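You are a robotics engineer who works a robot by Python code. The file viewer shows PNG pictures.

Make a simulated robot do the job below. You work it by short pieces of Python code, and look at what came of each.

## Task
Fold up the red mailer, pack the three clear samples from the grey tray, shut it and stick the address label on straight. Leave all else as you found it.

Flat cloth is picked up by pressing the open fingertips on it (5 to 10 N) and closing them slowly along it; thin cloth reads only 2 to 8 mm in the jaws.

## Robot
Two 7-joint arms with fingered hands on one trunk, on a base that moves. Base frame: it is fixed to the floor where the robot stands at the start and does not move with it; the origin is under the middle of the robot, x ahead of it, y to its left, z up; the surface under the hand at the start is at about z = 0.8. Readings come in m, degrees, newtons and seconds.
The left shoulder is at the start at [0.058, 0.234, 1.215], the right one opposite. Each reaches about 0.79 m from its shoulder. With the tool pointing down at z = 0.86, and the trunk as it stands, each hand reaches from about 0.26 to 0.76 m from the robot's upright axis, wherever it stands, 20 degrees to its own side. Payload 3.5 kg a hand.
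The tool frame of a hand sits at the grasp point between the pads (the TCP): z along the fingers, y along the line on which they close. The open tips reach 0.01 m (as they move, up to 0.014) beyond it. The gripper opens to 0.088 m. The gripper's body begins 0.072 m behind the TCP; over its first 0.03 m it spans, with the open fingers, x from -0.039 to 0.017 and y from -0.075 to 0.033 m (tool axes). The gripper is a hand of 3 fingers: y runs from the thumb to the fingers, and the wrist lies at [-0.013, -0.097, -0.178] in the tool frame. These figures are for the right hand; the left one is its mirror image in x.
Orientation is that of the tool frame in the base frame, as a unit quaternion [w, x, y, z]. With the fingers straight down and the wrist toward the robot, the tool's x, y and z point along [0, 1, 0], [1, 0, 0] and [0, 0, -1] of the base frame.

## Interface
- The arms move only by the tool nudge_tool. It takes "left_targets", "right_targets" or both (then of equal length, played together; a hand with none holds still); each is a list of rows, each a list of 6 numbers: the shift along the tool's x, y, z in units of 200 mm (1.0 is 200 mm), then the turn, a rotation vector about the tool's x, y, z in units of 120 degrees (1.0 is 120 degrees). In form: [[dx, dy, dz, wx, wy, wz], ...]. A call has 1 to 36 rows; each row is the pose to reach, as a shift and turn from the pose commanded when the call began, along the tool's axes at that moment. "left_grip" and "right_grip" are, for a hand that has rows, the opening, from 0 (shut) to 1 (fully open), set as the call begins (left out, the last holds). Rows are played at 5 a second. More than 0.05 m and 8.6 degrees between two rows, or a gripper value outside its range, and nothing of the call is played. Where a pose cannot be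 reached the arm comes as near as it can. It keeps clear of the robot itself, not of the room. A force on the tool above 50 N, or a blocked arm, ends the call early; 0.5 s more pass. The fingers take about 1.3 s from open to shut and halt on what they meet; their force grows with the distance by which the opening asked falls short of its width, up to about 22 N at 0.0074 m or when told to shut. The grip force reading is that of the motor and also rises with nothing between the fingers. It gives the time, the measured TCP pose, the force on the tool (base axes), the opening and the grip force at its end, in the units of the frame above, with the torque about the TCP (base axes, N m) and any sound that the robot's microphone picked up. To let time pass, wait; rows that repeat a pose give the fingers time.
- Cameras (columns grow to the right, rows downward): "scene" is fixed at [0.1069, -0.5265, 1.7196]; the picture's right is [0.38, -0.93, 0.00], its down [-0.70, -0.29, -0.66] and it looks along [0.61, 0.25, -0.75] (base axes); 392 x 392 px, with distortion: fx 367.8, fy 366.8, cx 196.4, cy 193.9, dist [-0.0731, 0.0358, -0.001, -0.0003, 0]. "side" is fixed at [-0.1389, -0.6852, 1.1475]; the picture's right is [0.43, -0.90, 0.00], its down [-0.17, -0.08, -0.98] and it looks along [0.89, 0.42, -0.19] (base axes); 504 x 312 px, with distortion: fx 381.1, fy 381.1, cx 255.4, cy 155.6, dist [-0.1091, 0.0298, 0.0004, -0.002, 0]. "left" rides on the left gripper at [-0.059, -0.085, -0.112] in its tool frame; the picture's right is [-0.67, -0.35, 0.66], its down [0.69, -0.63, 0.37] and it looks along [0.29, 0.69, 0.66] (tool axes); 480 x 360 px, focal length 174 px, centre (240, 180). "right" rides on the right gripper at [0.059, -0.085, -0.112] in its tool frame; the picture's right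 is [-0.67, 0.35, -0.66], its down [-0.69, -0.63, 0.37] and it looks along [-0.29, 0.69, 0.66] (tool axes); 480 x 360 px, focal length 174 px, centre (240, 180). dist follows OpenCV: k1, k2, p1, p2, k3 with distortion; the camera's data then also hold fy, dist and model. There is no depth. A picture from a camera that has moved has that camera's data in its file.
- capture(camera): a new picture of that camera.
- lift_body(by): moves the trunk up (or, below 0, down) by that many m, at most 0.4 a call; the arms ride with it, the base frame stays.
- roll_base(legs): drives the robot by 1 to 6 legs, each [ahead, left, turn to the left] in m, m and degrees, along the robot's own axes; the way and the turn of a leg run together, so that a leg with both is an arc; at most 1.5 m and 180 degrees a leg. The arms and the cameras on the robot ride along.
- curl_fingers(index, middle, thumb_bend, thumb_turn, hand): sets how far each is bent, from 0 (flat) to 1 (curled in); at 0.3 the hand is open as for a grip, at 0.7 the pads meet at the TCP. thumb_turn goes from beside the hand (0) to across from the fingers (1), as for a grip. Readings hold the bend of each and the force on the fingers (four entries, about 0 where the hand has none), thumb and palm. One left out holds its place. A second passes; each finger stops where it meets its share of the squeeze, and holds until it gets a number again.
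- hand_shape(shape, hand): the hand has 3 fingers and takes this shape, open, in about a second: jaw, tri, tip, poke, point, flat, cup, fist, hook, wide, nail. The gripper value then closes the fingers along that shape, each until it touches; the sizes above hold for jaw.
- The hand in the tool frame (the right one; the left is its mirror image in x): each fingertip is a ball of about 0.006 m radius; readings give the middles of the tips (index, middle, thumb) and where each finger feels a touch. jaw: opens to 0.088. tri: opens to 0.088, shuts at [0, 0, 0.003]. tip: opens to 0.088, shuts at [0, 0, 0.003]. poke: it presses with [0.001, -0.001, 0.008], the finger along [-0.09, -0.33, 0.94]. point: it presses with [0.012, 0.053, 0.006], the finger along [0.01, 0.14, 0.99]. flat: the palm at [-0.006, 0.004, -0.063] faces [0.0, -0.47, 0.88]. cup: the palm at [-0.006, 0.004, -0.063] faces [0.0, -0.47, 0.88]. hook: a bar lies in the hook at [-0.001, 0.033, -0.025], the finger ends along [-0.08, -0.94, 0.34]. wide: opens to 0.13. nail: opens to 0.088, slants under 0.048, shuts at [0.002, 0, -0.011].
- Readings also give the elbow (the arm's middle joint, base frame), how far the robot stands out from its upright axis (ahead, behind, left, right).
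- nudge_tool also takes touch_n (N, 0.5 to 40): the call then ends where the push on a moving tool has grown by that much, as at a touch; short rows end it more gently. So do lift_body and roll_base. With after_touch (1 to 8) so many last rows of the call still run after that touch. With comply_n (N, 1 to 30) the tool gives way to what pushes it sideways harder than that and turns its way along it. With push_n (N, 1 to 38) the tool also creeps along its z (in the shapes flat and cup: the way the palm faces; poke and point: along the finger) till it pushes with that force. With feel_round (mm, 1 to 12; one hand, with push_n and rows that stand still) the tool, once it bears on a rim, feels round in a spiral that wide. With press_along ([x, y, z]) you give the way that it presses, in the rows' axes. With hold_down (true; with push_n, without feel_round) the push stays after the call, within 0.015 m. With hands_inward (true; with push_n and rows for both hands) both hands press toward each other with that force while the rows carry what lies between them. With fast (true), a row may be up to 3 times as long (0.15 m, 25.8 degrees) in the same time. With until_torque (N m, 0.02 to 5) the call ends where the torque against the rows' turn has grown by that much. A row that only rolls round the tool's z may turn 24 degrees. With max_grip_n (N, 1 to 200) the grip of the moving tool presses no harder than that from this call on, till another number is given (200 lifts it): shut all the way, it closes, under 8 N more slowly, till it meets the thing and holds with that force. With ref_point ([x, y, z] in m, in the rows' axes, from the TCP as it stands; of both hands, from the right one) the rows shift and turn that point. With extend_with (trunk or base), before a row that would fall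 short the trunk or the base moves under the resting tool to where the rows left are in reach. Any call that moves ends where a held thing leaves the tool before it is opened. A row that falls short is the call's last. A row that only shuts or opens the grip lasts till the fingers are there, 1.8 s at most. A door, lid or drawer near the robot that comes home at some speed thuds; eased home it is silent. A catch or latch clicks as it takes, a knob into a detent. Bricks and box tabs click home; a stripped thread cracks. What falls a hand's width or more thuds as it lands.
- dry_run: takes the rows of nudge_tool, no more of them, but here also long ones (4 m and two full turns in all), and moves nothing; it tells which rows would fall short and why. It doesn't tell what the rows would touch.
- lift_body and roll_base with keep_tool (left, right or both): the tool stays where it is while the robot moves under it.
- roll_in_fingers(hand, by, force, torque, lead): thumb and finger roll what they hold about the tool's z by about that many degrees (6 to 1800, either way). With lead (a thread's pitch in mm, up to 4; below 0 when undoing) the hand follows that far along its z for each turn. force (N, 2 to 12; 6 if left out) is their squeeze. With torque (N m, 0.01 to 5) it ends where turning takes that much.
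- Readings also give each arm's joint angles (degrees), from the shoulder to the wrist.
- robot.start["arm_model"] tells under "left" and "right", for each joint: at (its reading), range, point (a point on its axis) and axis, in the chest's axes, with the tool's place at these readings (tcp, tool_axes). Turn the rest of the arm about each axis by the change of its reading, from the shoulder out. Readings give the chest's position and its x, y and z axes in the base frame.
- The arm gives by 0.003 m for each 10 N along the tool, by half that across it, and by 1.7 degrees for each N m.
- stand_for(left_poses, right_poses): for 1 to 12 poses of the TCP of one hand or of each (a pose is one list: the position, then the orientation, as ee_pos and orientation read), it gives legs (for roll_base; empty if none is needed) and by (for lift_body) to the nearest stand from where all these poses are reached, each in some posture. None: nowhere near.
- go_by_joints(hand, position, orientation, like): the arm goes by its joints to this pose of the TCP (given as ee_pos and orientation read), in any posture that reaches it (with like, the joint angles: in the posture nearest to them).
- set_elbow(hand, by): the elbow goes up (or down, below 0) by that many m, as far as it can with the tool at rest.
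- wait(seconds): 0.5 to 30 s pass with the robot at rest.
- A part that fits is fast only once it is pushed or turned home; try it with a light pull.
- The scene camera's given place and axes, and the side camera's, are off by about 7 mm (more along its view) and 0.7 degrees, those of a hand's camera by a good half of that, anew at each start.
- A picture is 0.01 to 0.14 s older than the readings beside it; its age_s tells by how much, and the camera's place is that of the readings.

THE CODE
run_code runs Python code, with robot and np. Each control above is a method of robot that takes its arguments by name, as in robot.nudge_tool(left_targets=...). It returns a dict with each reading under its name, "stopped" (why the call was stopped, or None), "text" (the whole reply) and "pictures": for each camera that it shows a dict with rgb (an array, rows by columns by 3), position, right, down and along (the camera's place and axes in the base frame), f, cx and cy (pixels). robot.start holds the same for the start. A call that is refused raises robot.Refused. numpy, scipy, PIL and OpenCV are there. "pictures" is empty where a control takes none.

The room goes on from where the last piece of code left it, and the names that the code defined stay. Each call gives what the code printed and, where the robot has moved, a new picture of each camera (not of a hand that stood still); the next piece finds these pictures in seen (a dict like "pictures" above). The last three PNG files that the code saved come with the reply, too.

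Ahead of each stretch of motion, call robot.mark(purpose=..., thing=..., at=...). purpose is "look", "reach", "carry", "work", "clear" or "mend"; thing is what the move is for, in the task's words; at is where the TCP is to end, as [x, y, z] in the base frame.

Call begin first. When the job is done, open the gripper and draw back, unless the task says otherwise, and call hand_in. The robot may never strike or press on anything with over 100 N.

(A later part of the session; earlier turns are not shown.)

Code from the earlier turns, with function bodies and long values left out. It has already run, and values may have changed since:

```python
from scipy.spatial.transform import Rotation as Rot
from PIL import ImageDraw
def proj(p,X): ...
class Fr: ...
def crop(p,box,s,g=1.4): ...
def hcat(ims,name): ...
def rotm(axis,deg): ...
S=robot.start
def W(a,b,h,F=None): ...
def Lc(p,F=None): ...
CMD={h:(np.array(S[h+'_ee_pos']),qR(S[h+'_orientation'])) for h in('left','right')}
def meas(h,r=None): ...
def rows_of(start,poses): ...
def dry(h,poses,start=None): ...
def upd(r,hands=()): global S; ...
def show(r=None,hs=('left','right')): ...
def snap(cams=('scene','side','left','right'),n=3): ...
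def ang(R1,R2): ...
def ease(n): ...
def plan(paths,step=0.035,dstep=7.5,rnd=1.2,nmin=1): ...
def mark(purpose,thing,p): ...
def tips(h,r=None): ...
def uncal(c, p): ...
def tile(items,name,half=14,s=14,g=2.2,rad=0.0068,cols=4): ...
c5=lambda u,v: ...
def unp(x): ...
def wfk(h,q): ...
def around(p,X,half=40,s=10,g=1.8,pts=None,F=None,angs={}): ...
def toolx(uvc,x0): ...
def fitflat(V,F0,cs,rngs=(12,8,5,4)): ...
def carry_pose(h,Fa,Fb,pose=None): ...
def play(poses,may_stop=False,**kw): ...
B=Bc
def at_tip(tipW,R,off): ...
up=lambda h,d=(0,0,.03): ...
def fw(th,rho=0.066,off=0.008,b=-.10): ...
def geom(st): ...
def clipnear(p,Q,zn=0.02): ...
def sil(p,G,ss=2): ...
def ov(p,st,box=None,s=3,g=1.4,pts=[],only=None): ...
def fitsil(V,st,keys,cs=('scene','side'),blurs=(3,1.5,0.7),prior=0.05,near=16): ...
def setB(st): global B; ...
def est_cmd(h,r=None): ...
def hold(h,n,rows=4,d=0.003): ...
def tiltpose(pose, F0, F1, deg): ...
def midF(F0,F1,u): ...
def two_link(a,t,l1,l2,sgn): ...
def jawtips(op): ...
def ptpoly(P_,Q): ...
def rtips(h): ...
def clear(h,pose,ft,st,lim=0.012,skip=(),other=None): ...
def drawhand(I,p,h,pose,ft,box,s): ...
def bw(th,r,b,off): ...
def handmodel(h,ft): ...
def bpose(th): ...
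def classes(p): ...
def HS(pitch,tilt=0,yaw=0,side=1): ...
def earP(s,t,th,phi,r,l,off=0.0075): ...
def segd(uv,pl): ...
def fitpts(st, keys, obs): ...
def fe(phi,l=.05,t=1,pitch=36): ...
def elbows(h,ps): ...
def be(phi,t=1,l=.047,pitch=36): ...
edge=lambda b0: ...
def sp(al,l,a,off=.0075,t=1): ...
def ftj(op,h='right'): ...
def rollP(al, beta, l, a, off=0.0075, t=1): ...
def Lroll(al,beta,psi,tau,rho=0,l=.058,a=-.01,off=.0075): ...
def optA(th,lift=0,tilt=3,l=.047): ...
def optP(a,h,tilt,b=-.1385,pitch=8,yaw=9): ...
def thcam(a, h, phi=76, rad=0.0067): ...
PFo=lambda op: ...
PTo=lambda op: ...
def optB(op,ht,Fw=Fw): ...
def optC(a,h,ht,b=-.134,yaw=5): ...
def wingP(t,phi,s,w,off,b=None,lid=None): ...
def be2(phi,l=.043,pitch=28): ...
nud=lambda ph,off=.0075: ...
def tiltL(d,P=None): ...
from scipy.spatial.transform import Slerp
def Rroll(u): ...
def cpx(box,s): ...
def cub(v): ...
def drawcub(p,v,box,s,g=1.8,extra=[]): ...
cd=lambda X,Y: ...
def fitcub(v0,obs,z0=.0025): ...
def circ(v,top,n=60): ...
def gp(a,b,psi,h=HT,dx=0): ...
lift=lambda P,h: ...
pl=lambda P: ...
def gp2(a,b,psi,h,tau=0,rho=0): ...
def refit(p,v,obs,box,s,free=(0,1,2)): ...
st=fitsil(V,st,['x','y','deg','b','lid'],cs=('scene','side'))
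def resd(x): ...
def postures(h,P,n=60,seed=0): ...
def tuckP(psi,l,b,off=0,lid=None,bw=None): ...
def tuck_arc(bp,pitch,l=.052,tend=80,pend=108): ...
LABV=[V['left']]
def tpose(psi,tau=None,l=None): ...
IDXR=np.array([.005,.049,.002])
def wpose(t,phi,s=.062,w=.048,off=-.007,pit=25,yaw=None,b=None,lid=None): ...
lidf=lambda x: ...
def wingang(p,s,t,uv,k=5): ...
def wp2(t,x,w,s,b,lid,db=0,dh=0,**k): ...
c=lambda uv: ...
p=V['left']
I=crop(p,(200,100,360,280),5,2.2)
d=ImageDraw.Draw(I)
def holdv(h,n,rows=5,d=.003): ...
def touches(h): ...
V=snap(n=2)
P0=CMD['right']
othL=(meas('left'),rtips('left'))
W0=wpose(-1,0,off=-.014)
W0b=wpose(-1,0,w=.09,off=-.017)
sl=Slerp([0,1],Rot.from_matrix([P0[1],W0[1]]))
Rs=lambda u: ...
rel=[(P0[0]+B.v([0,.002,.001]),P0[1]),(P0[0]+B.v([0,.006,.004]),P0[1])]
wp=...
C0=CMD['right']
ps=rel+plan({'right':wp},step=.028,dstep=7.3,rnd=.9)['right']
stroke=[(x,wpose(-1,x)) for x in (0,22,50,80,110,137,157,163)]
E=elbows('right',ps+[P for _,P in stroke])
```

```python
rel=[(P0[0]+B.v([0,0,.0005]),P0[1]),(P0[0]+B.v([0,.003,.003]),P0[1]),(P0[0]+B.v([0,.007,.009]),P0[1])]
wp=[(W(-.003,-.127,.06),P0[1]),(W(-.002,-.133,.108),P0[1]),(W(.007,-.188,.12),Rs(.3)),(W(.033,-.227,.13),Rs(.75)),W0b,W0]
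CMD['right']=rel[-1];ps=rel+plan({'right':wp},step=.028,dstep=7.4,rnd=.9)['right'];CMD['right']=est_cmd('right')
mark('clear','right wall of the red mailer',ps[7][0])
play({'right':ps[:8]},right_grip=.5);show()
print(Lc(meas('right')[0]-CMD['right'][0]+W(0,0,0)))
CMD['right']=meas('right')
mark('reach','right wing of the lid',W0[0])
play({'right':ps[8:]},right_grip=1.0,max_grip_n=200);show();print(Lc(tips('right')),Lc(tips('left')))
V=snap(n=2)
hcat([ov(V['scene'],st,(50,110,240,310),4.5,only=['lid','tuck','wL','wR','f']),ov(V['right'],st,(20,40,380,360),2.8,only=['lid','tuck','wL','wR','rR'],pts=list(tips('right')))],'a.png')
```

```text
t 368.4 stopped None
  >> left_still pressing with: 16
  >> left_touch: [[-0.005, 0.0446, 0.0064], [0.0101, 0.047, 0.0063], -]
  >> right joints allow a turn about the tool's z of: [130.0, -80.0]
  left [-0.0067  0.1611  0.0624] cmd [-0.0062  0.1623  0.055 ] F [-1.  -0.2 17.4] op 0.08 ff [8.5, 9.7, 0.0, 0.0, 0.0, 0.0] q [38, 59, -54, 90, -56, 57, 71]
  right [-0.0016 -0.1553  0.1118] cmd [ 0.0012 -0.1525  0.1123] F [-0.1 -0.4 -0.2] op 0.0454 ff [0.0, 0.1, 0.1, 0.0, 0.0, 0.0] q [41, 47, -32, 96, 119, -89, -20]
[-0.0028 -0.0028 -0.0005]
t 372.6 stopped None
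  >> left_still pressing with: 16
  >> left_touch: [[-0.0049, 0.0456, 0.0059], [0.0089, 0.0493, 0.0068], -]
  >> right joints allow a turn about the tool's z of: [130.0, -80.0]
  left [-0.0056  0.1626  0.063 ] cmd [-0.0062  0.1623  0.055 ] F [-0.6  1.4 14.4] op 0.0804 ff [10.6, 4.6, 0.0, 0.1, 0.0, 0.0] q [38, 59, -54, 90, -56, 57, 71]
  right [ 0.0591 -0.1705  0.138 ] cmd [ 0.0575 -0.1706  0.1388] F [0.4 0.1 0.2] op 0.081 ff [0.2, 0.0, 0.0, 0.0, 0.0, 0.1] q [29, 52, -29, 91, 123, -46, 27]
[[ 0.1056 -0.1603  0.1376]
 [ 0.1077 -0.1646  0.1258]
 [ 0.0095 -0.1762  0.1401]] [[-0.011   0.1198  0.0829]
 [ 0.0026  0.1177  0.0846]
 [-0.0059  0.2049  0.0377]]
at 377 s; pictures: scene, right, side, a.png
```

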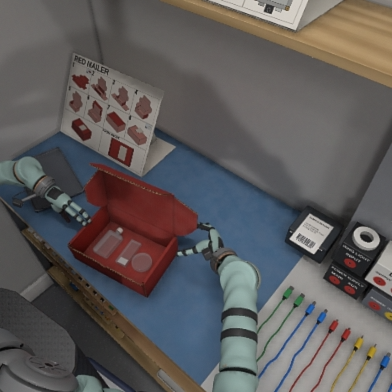

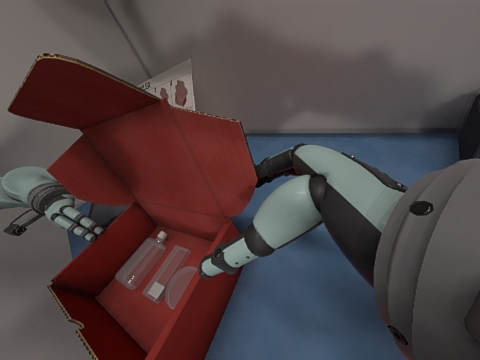

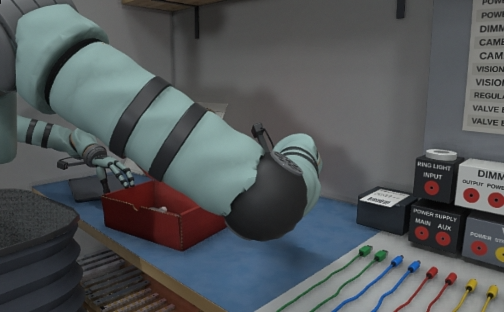

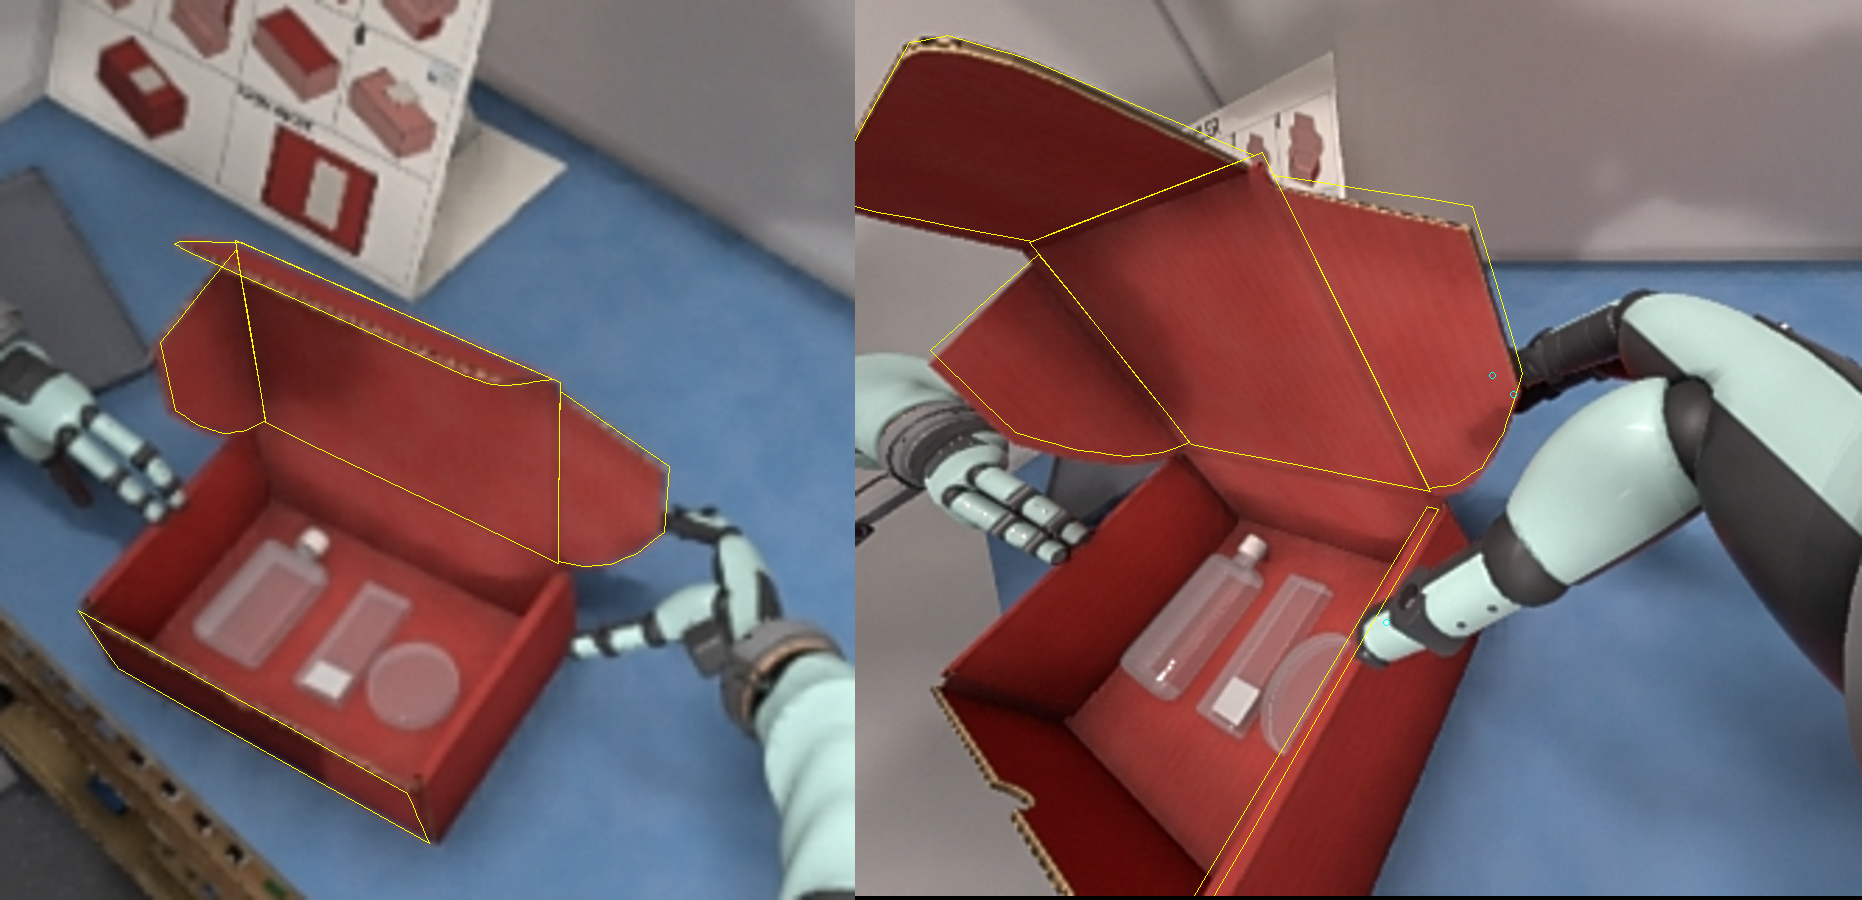

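```python
CMD['right']=meas('right')
seq=[(-2,.048,.062,85.5,-1.2),(3,.048,.062,87,0),(10,.048,.062,90,1),(20,.048,.062,91,2),(33,.048,.062,91,2),(48,.049,.061,91,1),(64,.049,.061,91,0),(80,.050,.060,91,-1),(95,.050,.060,91,-2),(108,.050,.059,91,-2),(118,.051,.059,90.5,-2),(123,.051,.059,90.5,-2)]
ps=[wp2(-1,*q,db=-.002*min(1,q[0]/80),dh=.003*min(1,q[0]/80)) for q in seq]
mark('work','fold the right wing of the lid',wpose(-1,163)[0])
play({'right':ps},may_stop=True);show();print(Lc(tips('right')),Lc(tips('left')))
V=snap(n=1)
hcat([ov(V['scene'],st,(50,110,240,310),4.5,only=['floor','f']),crop(V['right'],(20,40,380,360),2.8)],'a.png')
```

```text
t 380.8 stopped None
  >> left_still pressing with: 16
  >> left_touch: [[-0.0045, 0.046, 0.006], [0.0091, 0.0487, 0.0071], -]
  >> right_touch: [[0.0091, 0.0527, 0.0057], -, -]
  >> right joints allow a turn about the tool's z of: [80.0, -300.0]
  left [-0.0058  0.1627  0.0631] cmd [-0.0062  0.1623  0.055 ] F [-1.1  0.8 16.2] op 0.0806 ff [11.9, 3.7, 0.1, 0.0, 0.0, 0.1] q [38, 59, -54, 89, -56, 58, 71]
  right [-0.0115 -0.0779  0.1328] cmd [-0.0128 -0.0775  0.1324] F [-1.2 -3.  -0.1] op 0.081 ff [1.6, 0.0, 0.0, 0.0, 0.0, 0.0] q [2, 25, -21, 122, 36, -38, 76]
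[[ 0.0343 -0.0865  0.1421]
 [ 0.0373 -0.094   0.1301]
 [-0.0584 -0.0627  0.127 ]] [[-0.0112  0.1199  0.083 ]
 [ 0.0024  0.1178  0.0847]
 [-0.0061  0.2049  0.0378]]
at 383 s; pictures: scene, right, side, a.png
```

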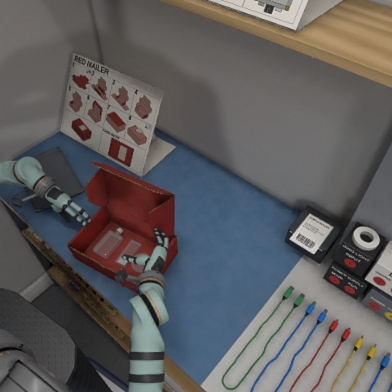

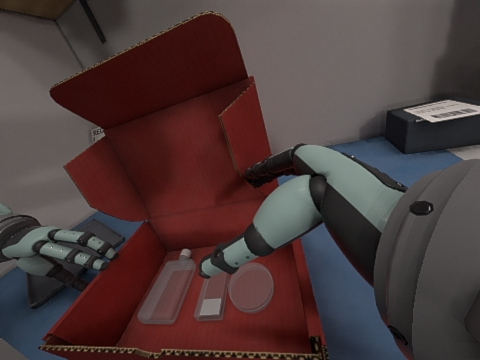

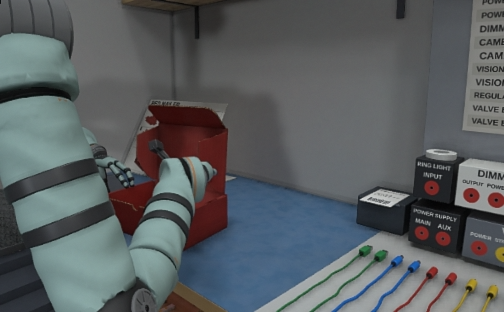

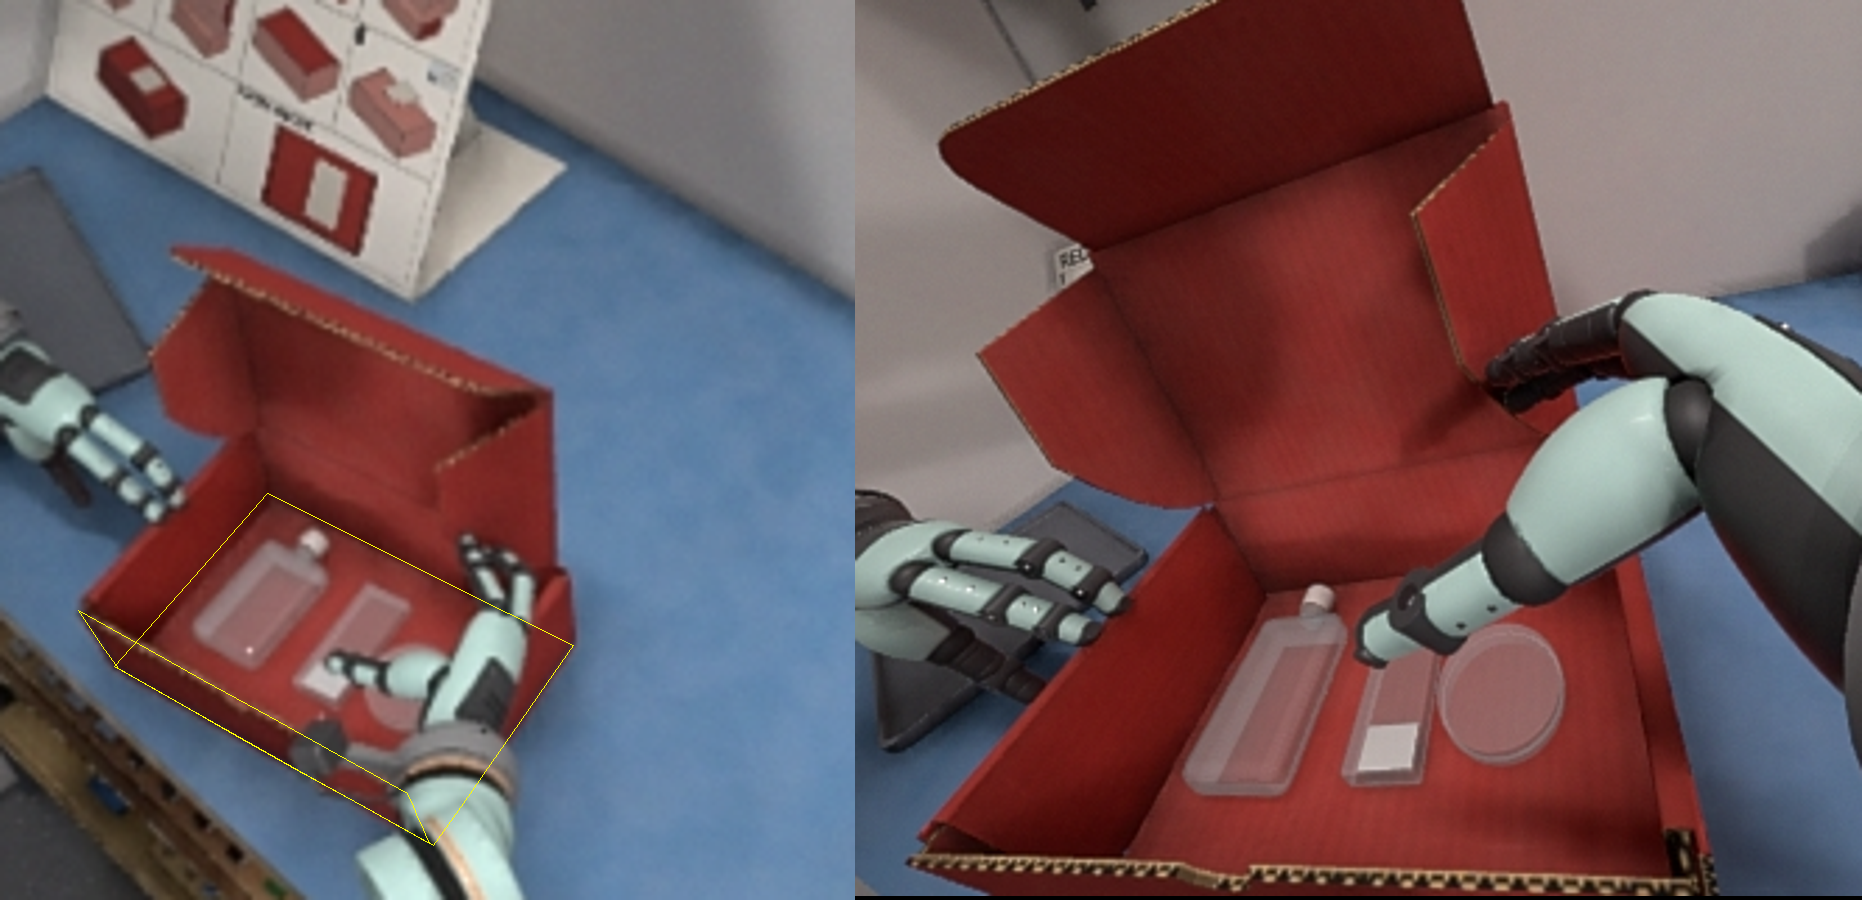

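```python
LABV.append(V['right'])
seq=[(128,.050,.060,89,-2.5),(138,.050,.060,87.5,-3),(148,.050,.060,86,-4),(155,.050,.059,85.6,-5),(159,.050,.059,85.6,-6)]
ps=[wp2(-1,*q,db=-.001,dh=.001) for q in seq]
for P in ps: print(Lc(P[0]+P[1]@IDXR))
play({'right':ps},may_stop=True);show();print(Lc(tips('right')),Lc(tips('left')))
V=snap(n=1)
hcat([crop(V['scene'],(50,110,240,310),4.5),crop(V['right'],(20,40,380,360),2.8)],'a.png')
crop(V['side'],(90,80,260,260),5).save('b.png')
```

```text
[ 0.0415 -0.0854  0.143 ]
[ 0.0509 -0.0784  0.1438]
[ 0.062  -0.0723  0.1441]
[ 0.0689 -0.0687  0.1428]
[ 0.073  -0.067   0.1425]
t 386.9 stopped None
  >> left_still pressing with: 16
  >> left_touch: [[-0.0045, 0.0458, 0.0045], [0.0103, 0.0472, 0.0048], -]
  >> right_touch: [[0.0038, 0.0556, -0.0023], [-0.0068, 0.0568, -0.001], -]
  >> right joints allow a turn about the tool's z of: [30.0, -290.0]
  left [-0.0044  0.1632  0.0627] cmd [-0.0062  0.1623  0.055 ] F [ 1.6 -0.6 16. ] op 0.0794 ff [9.5, 5.6, 0.0, 0.0, 0.1, 0.0] q [38, 59, -54, 89, -56, 57, 71]
  right [ 0.0288 -0.049   0.1289] cmd [ 0.0287 -0.05    0.1291] F [-2.9 -0.3 -0.3] op 0.0798 ff [0.8, 1.7, 0.0, 0.0, 0.0, 0.0] q [4, 11, -22, 115, 18, -36, 78]
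[[ 0.0734 -0.0653  0.1413]
 [ 0.0749 -0.0718  0.1292]
 [-0.015  -0.0274  0.1202]] [[-0.0097  0.1203  0.0825]
 [ 0.0051  0.1176  0.085 ]
 [-0.0049  0.2055  0.0375]]
at 389 s; pictures: scene, right, side, a.png, b.png
```

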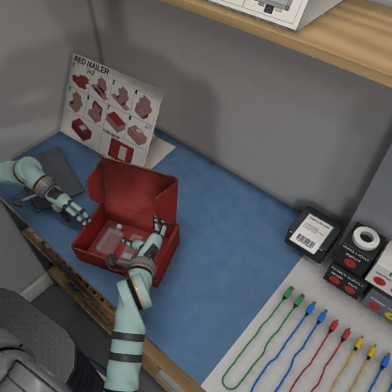

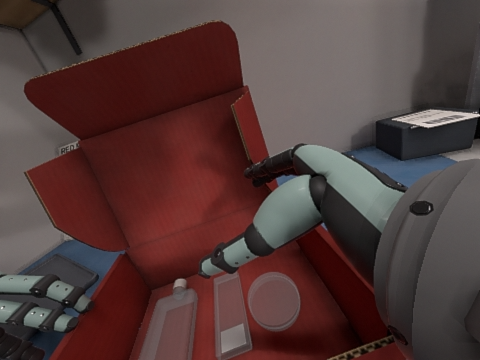

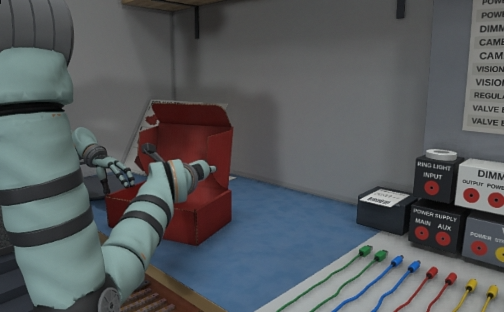

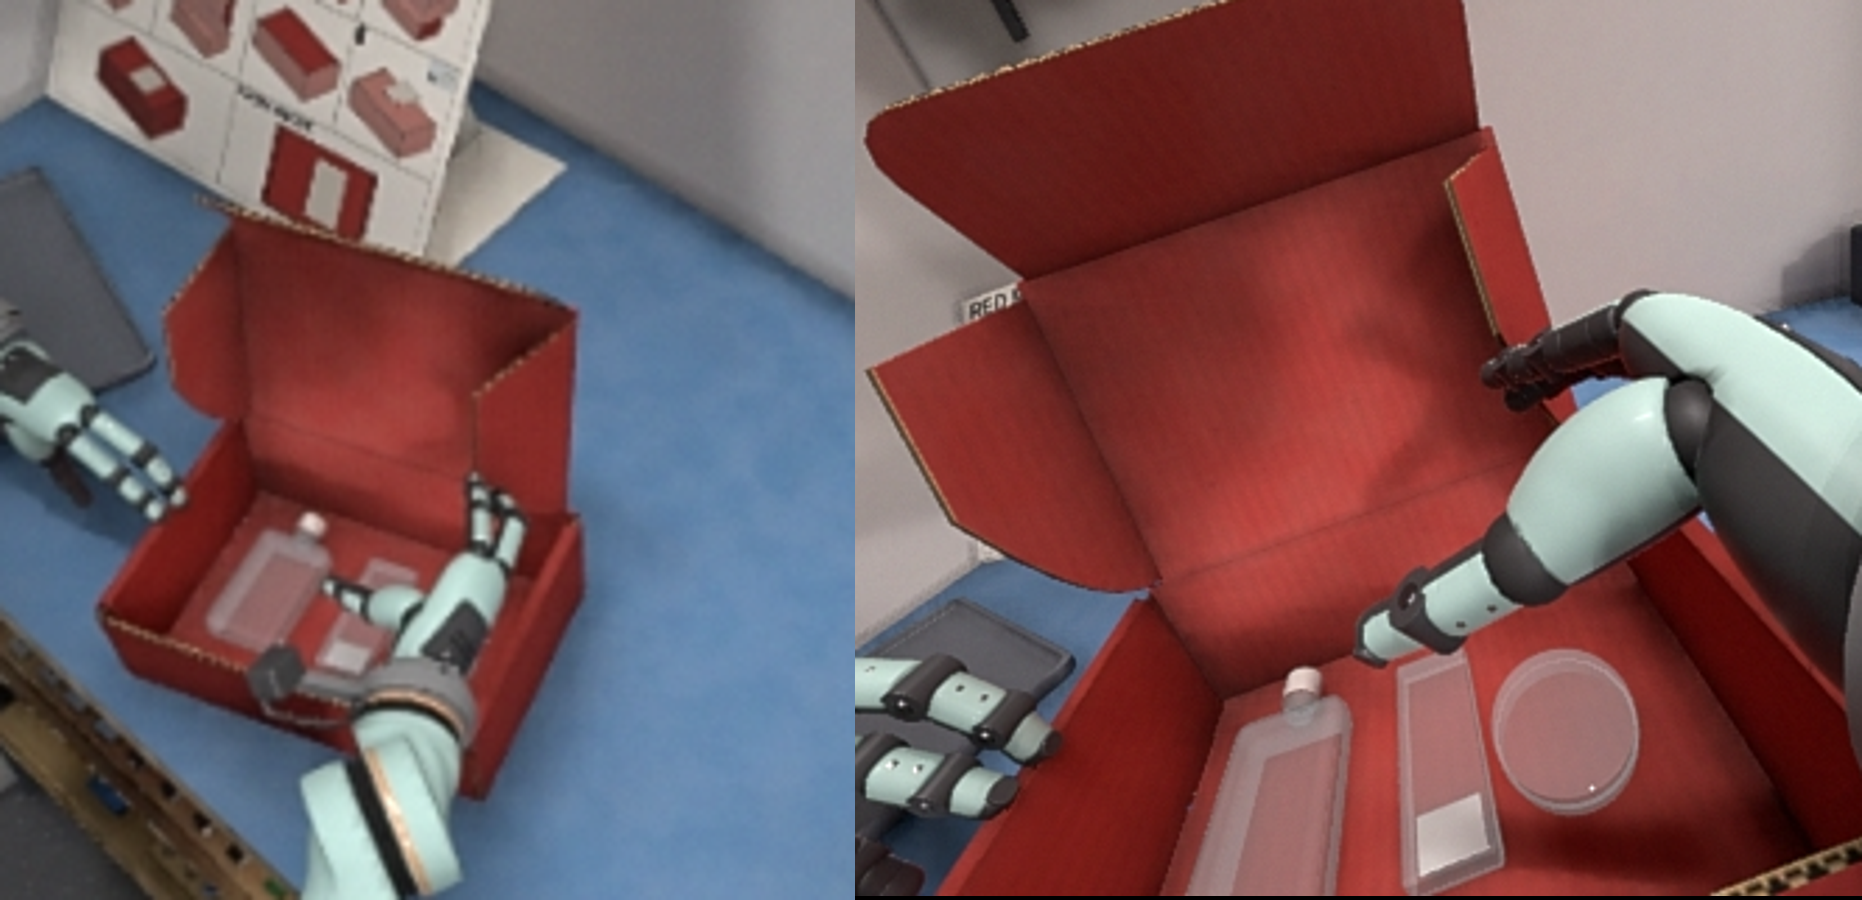

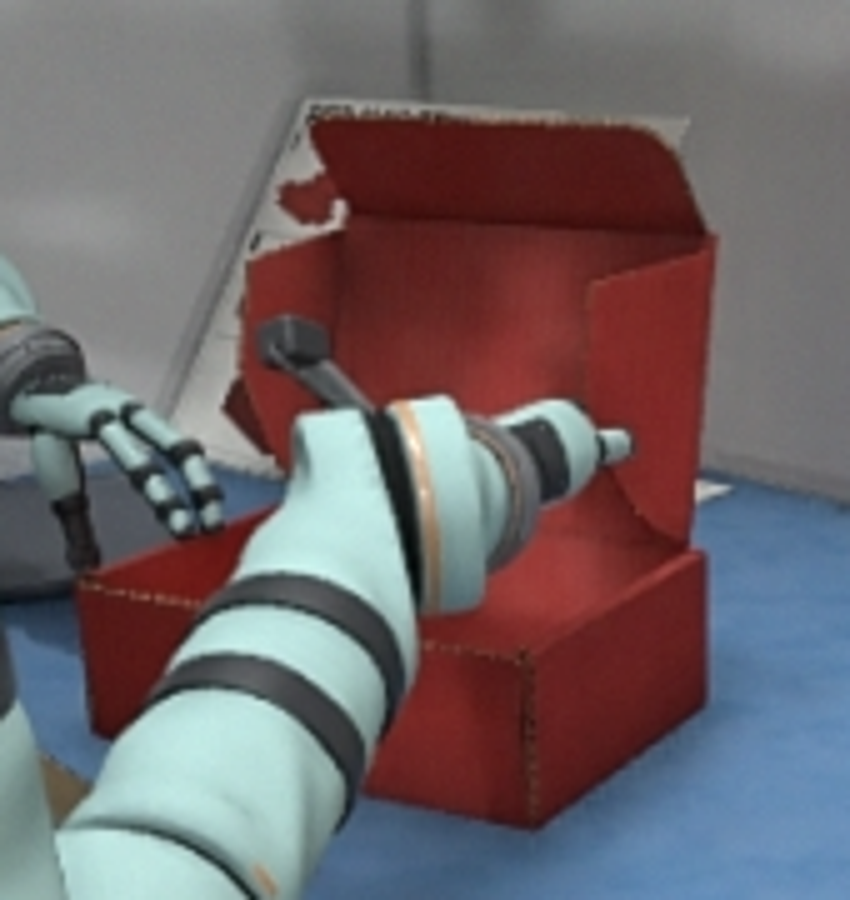

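```python
s0={**st,'x':st['x']+.019,'y':st['y']-.001,'deg':2,'wR':116,'lid':-5}
s1=fitsil(V,s0,['x','y','deg','b','lid','wR','wL','tuck','z','roll'],cs=('scene','side'),blurs=(3,1.5,.8))
c=lambda uv:(np.array([uv[0]-855,uv[1]])/2.8+[20,40]-.5)
print(wingang(V['right'],s1,-1,c((1447,182))),wingang(V['side'],s1,-1,np.array([590,285])/5+[90,80]-.5),wingang(V['scene'],s1,-1,np.array([477,397])/4.5+[50,110]-.5))
print('left wing',wingang(V['right'],s1,1,c((868,372))),wingang(V['right'],s1,1,c((950,522)),4))
hcat([ov(V['scene'],s1,(50,110,240,310),4.5,only=['lid','tuck','wL','wR','f','rL','rR']),ov(V['right'],s1,(20,40,380,360),2.8,only=['lid','tuck','wL','wR','rL','rR'],pts=list(tips('right'))+list(tips('left')))],'a.png')
F1=Fr(s1['x'],s1['y'],s1['deg']);print(Lc(tips('right'),F1),Lc(tips('left'),F1));print([None if x is None else Lc(W(*x),F1) for x in touches('left')],[None if x is None else Lc(W(*x),F1) for x in touches('right')])
```

```text
cost 2.1 {'x': 0.5633, 'y': -0.1326, 'deg': 1.5, 'b': 86.0, 'lid': -8.9, 'wR': 116.0, 'wL': 85.2, 'tuck': 53.1, 'z': -0.0004, 'roll': -0.1} room [-0.0392  0.0475]
(np.float64(3.712119963332988), np.float64(118.5)) (np.float64(0.05016114133558016), np.float64(178.5)) (np.float64(0.9123408230411938), np.float64(117.5))
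left wing (np.float64(4.397554806719405), np.float64(82.0)) (np.float64(3.4765819867303995), np.float64(81.5))
[[ 0.0423 -0.0749  0.1413]
 [ 0.0428 -0.0816  0.1292]
 [-0.0395 -0.0243  0.1202]] [[-0.0123  0.121   0.0825]
 [ 0.002   0.1161  0.085 ]
 [ 0.0051  0.2045  0.0375]]
[array([-0.0115,  0.1217,  0.0814]), array([0.003 , 0.1181, 0.0817]), None] [array([ 0.0449, -0.0826,  0.1437]), array([ 0.0459, -0.0868,  0.1338]), None]
at 389 s; pictures: a.png
```

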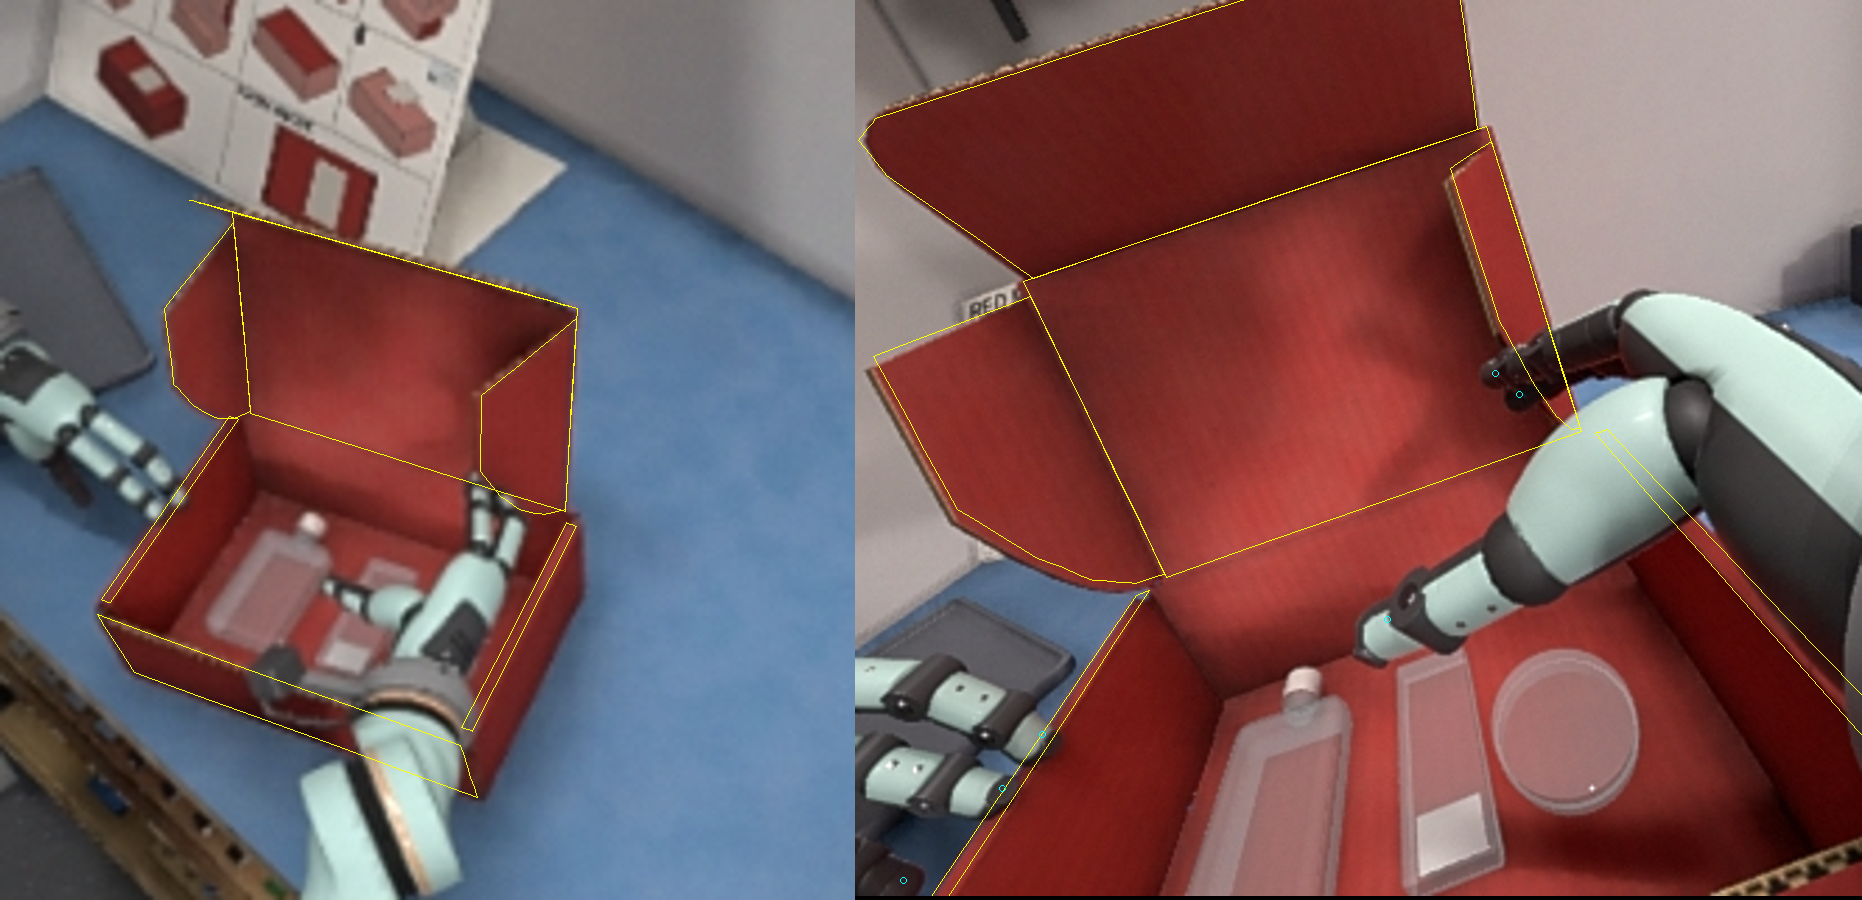

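```python
Bold=B
st.update(x=s1['x'],y=s1['y'],deg=s1['deg'],b=85.6,lid=-2.5,wR=65,wL=86);setB(st)
CMD['right']=meas('right');R0=CMD['right'][1]
Q1=wpose(-1,52,s=.066,w=.046,off=-.008,yaw=4)
sl=Slerp([0,1],Rot.from_matrix([R0,Q1[1]]));Rs=lambda u:sl(u).as_matrix()
wp=[at_tip(W(.030,-.084,.142),Rs(.1),IDXR),at_tip(W(.020,-.115,.143),Rs(.4),IDXR),at_tip(W(.026,-.152,.144),Rs(.8),IDXR),Q1]
ps=plan({'right':wp},step=.016,rnd=.8)['right']
for P in ps: print(Lc(P[0]+P[1]@IDXR),clear('right',P,ftj(.088),st,.012))
mark('mend','right wing of the lid',Q1[0])
play({'right':ps[:-2]});show()
# left: turn with the box about the index tip, and press harder
Pc=est_cmd('left');ti=tips('left')[0];ax=Pc[1].T@np.array([0,0,-1.])
rows=[(ti+rotm([0,0,1],x)@(Pc[0]-ti)-[0,0,.001],rotm([0,0,1],x)@Pc[1]) for x in(2,5,8,9.5,9.5,9.5)]
mark('work','hold the red mailer down',rows[-1][0])
upd(robot.nudge_tool(left_targets=rows_of(Pc,rows),push_n=24,hold_down=True,press_along=list(map(float,ax))));CMD['left']=est_cmd('left')
show();print(Lc(tips('left')),touches('left'))
V=snap(n=1)
s1=fitsil(V,st,['x','y','deg','b','lid','wR','wL'],cs=('scene','side'),blurs=(2,.8))
hcat([ov(V['scene'],s1,(50,110,240,310),4.5,only=['lid','tuck','wL','wR','f','rL','rR']),ov(V['right'],s1,(20,40,380,360),2.8,only=['lid','tuck','wL','wR','rL','rR'],pts=list(tips('right'))+list(tips('left')))],'a.png')
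```

```text
[ 0.0357 -0.0801  0.1419] {}
[ 0.0286 -0.0901  0.1422] {}
[ 0.0244 -0.1019  0.1426] {}
[ 0.0216 -0.114   0.143 ] {'indextip/wR': 10}
[ 0.022  -0.1262  0.1433] {'indextip/wR': 6, 'middletip/wR': 11}
[ 0.0241 -0.1384  0.1436] {'indextip/wR': 3, 'middletip/wR': 9}
[ 0.0283 -0.1481  0.1443] {'indextip/wR': 2}
[ 0.0398 -0.1502  0.1457] {'indextip/wR': 3, 'middletip/wR': 11}
[ 0.0554 -0.1481  0.1477] {'indextip/wR': 8}
[ 0.0623 -0.1471  0.1486] {'indextip/wR': 10}
t 393.0 stopped None
  >> left_still pressing with: 16
  >> left_touch: [[-0.0051, 0.0453, 0.0056], [0.0086, 0.0476, 0.0062], -]
  >> right_touch: [[0.0037, 0.0505, -0.0007], -, -]
  >> right joints allow a turn about the tool's z of: [140.0, -360.0]
  left [-0.0012  0.1624  0.0629] cmd [-0.0026  0.162   0.055 ] F [ 1.8 -1.2 15.6] op 0.0804 ff [11.6, 4.6, 0.0, 0.0, 0.1, 0.1] q [38, 59, -54, 90, -56, 57, 72]
  right [-0.0073 -0.1494  0.1413] cmd [-0.009  -0.1478  0.1396] F [-0.5 -0.6  0.3] op 0.0811 ff [0.6, 0.0, 0.0, 0.0, 0.1, 0.0] q [59, 71, -86, 105, 60, 18, 75]
t 395.0 stopped None
  >> left_mean force: [1.44, 0.27, 22.83]
  >> left_still pressing with: 24
  >> left_touch: [[-0.0054, 0.0479, 0.004], [0.0097, 0.0506, 0.0046], -]
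  >> right_mean force: [-0.27, -0.03, 0.03]
  >> right_touch: [[0.0015, 0.0546, -0.0022], -, -]
  >> left joints allow a turn about the tool's z of: [230.0, -130.0]
  left [-0.01    0.1626  0.0592] cmd [-0.01    0.161   0.0529] F [ 0.8 -0.1 24. ] op 0.0802 ff [15.0, 8.5, 0.1, 0.1, 0.0, 0.0] q [32, 62, -51, 98, -54, 43, 80]
  right [-0.0077 -0.149   0.1414] cmd [-0.009  -0.1478  0.1396] F [-0.4  0.   0.5] op 0.0808 ff [0.3, 0.0, 0.0, 0.0, 0.1, 0.0] q [59, 71, -86, 105, 60, 18, 75]
[[-0.0138  0.1189  0.0819]
 [-0.0005  0.1166  0.0829]
 [-0.011   0.2047  0.0337]] [array([-0.0149,  0.119 ,  0.0796]), array([0.0002, 0.1165, 0.0804]), None]
cost 4.4 {'x': 0.561, 'y': -0.1327, 'deg': 2.0, 'b': 85.3, 'lid': -3.0, 'wR': 48.3, 'wL': 85.5} room [-0.0413  0.0468]
at 397 s; pictures: scene, right, left, side, a.png
```

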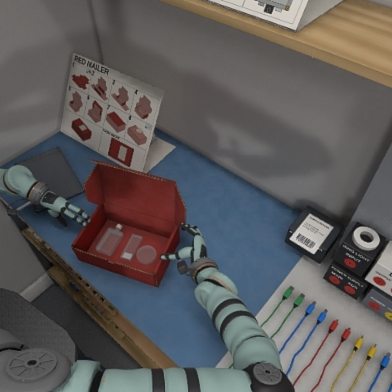

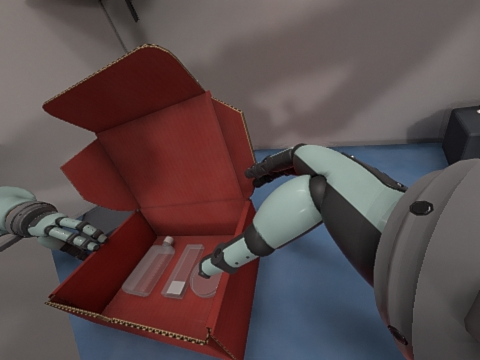

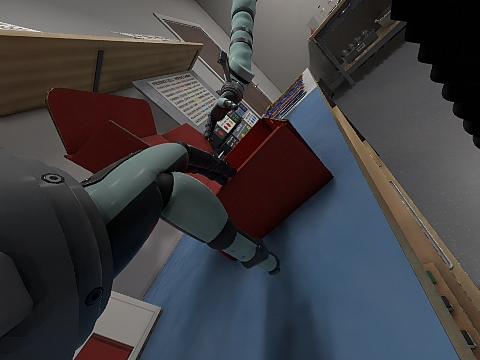

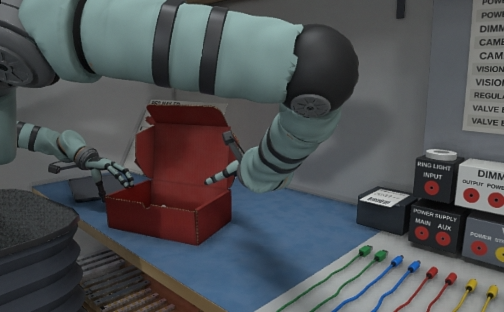

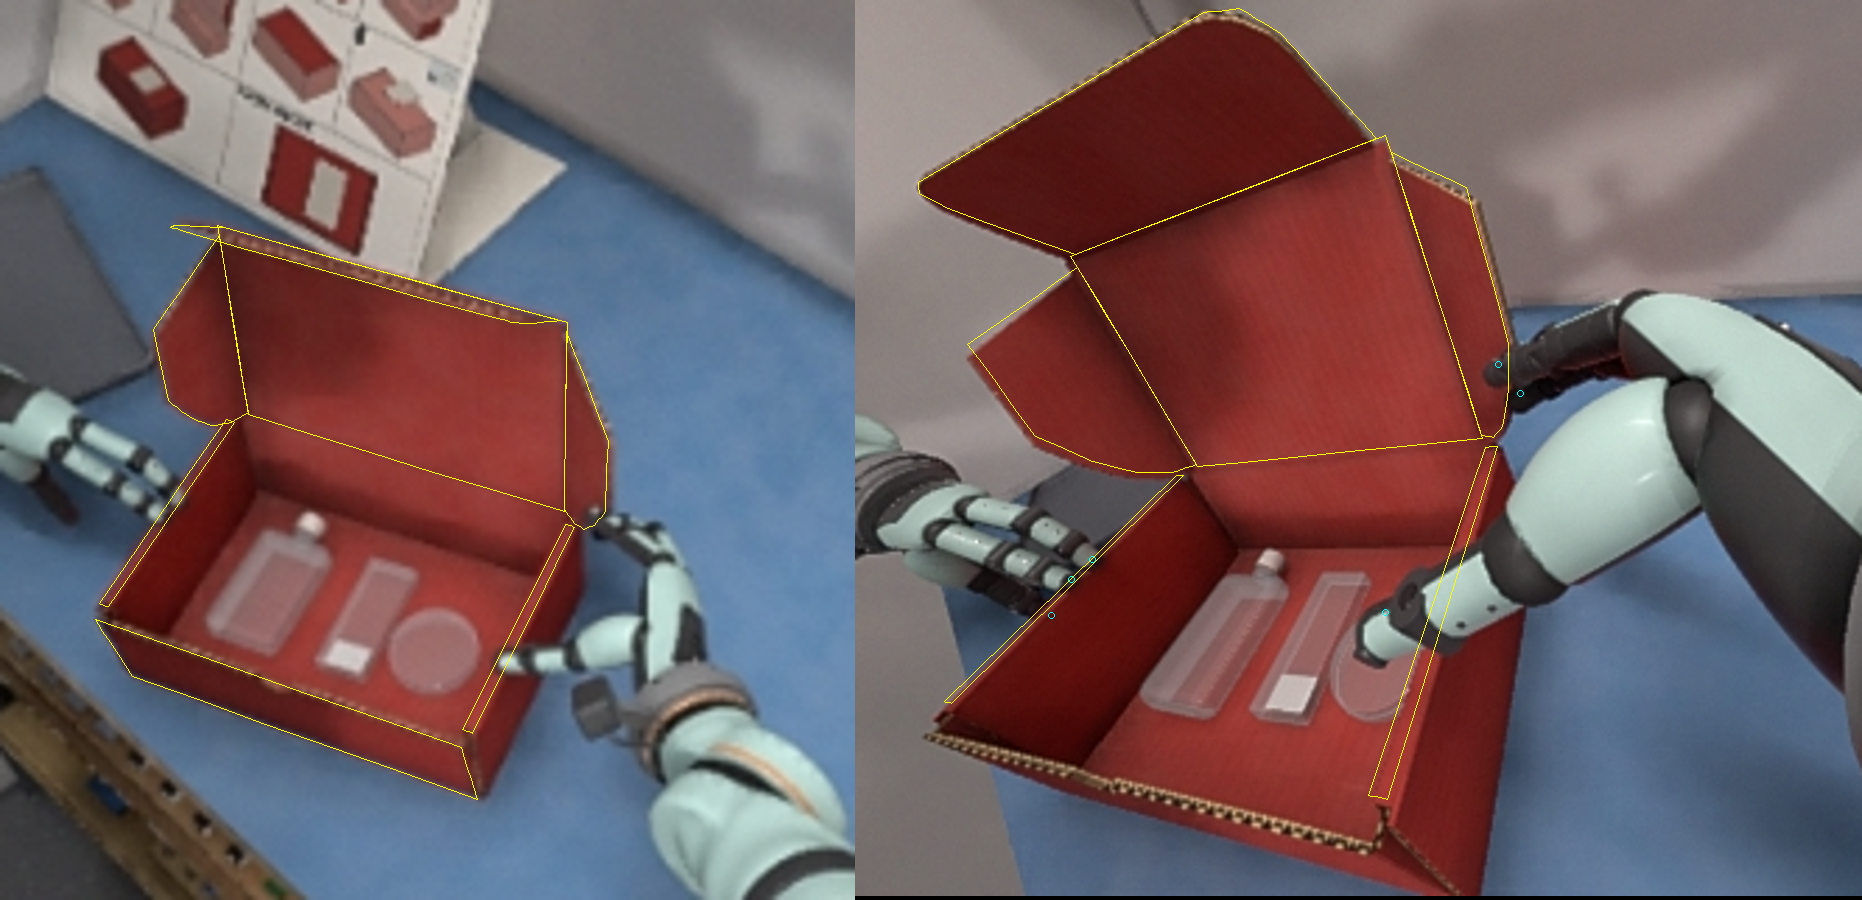

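```python
st.update(x=.5615,y=s1['y'],deg=1.9,b=85.5,lid=-3,wR=52);setB(st)
CMD['right']=meas('right');R0=CMD['right'][1]
Rq0=HS(25,0,0,1)
pre=[at_tip(W(.038,-.160,.146),R0,IDXR),at_tip(W(.039,-.173,.147),R0,IDXR),at_tip(W(.052,-.177,.148),Rq0,IDXR),at_tip(W(.065,-.166,.148),Rq0,IDXR)]
seq=[(48,.045,.066,85.5,-3),(58,.045,.066,86,-2),(72,.045,.066,87,-1),(87,.045,.066,88,-1),(101,.045,.066,88,-2),(113,.045,.066,88,-3),(119,.045,.066,88,-3)]
ps=pre+[wp2(-1,*q) for q in seq]
for P in ps: print(Lc(P[0]+P[1]@IDXR))
mark('work','fold the right wing of the lid',wpose(-1,163)[0])
play({'right':ps},may_stop=True);show();print(Lc(tips('right')),touches('right'))
V=snap(n=1)
s1=fitsil(V,{**st,'wR':118},['x','y','deg','b','lid'],cs=('scene','side'),blurs=(2,.8))
hcat([ov(V['scene'],s1,(50,110,240,310),4.5,only=['lid','tuck','wL','wR','f','rL','rR']),ov(V['right'],s1,(120,60,340,260),4.5,only=['lid','wR'],pts=list(tips('right')))],'a.png')
```

```text
[ 0.038 -0.16   0.146]
[ 0.039 -0.173  0.147]
[ 0.052 -0.177  0.148]
[ 0.065 -0.166  0.148]
[ 0.0651 -0.1471  0.1485]
[ 0.057  -0.1414  0.1486]
[ 0.0473 -0.1321  0.1481]
[ 0.0411 -0.1208  0.1477]
[ 0.0416 -0.1098  0.1485]
[ 0.0444 -0.1004  0.149 ]
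[ 0.0459 -0.0959  0.1489]
t 401.1 stopped None
  >> left_still pressing with: 24
  >> left_touch: [[-0.0054, 0.0469, 0.0049], [0.0096, 0.0476, 0.0063], -]
  >> right_touch: [[0.0085, 0.0546, 0.0054], -, -]
  >> right joints allow a turn about the tool's z of: [90.0, -320.0]
  left [-0.0067  0.1629  0.0618] cmd [-0.0072  0.1611  0.0529] F [ 0.9  0.4 24.1] op 0.0803 ff [12.5, 11.8, 0.0, 0.0, 0.1, 0.0] q [32, 62, -51, 98, -54, 43, 80]
  right [-0.0036 -0.0857  0.1361] cmd [-0.0015 -0.0865  0.1389] F [ 0.6 -1.3  0.9] op 0.0795 ff [1.4, 0.0, 0.1, 0.0, 0.0, 0.0] q [20, 43, -33, 112, 50, -24, 75]
[[ 0.0431 -0.0952  0.1456]
 [ 0.0442 -0.101   0.1316]
 [-0.0508 -0.0714  0.1306]] [array([ 0.0501, -0.0923,  0.1483]), None, None]
cost 5.0 {'x': 0.5634, 'y': -0.1304, 'deg': 2.3, 'b': 85.2, 'lid': -1.6} room [-0.0397  0.0497]
at 403 s; pictures: scene, right, side, a.png
```

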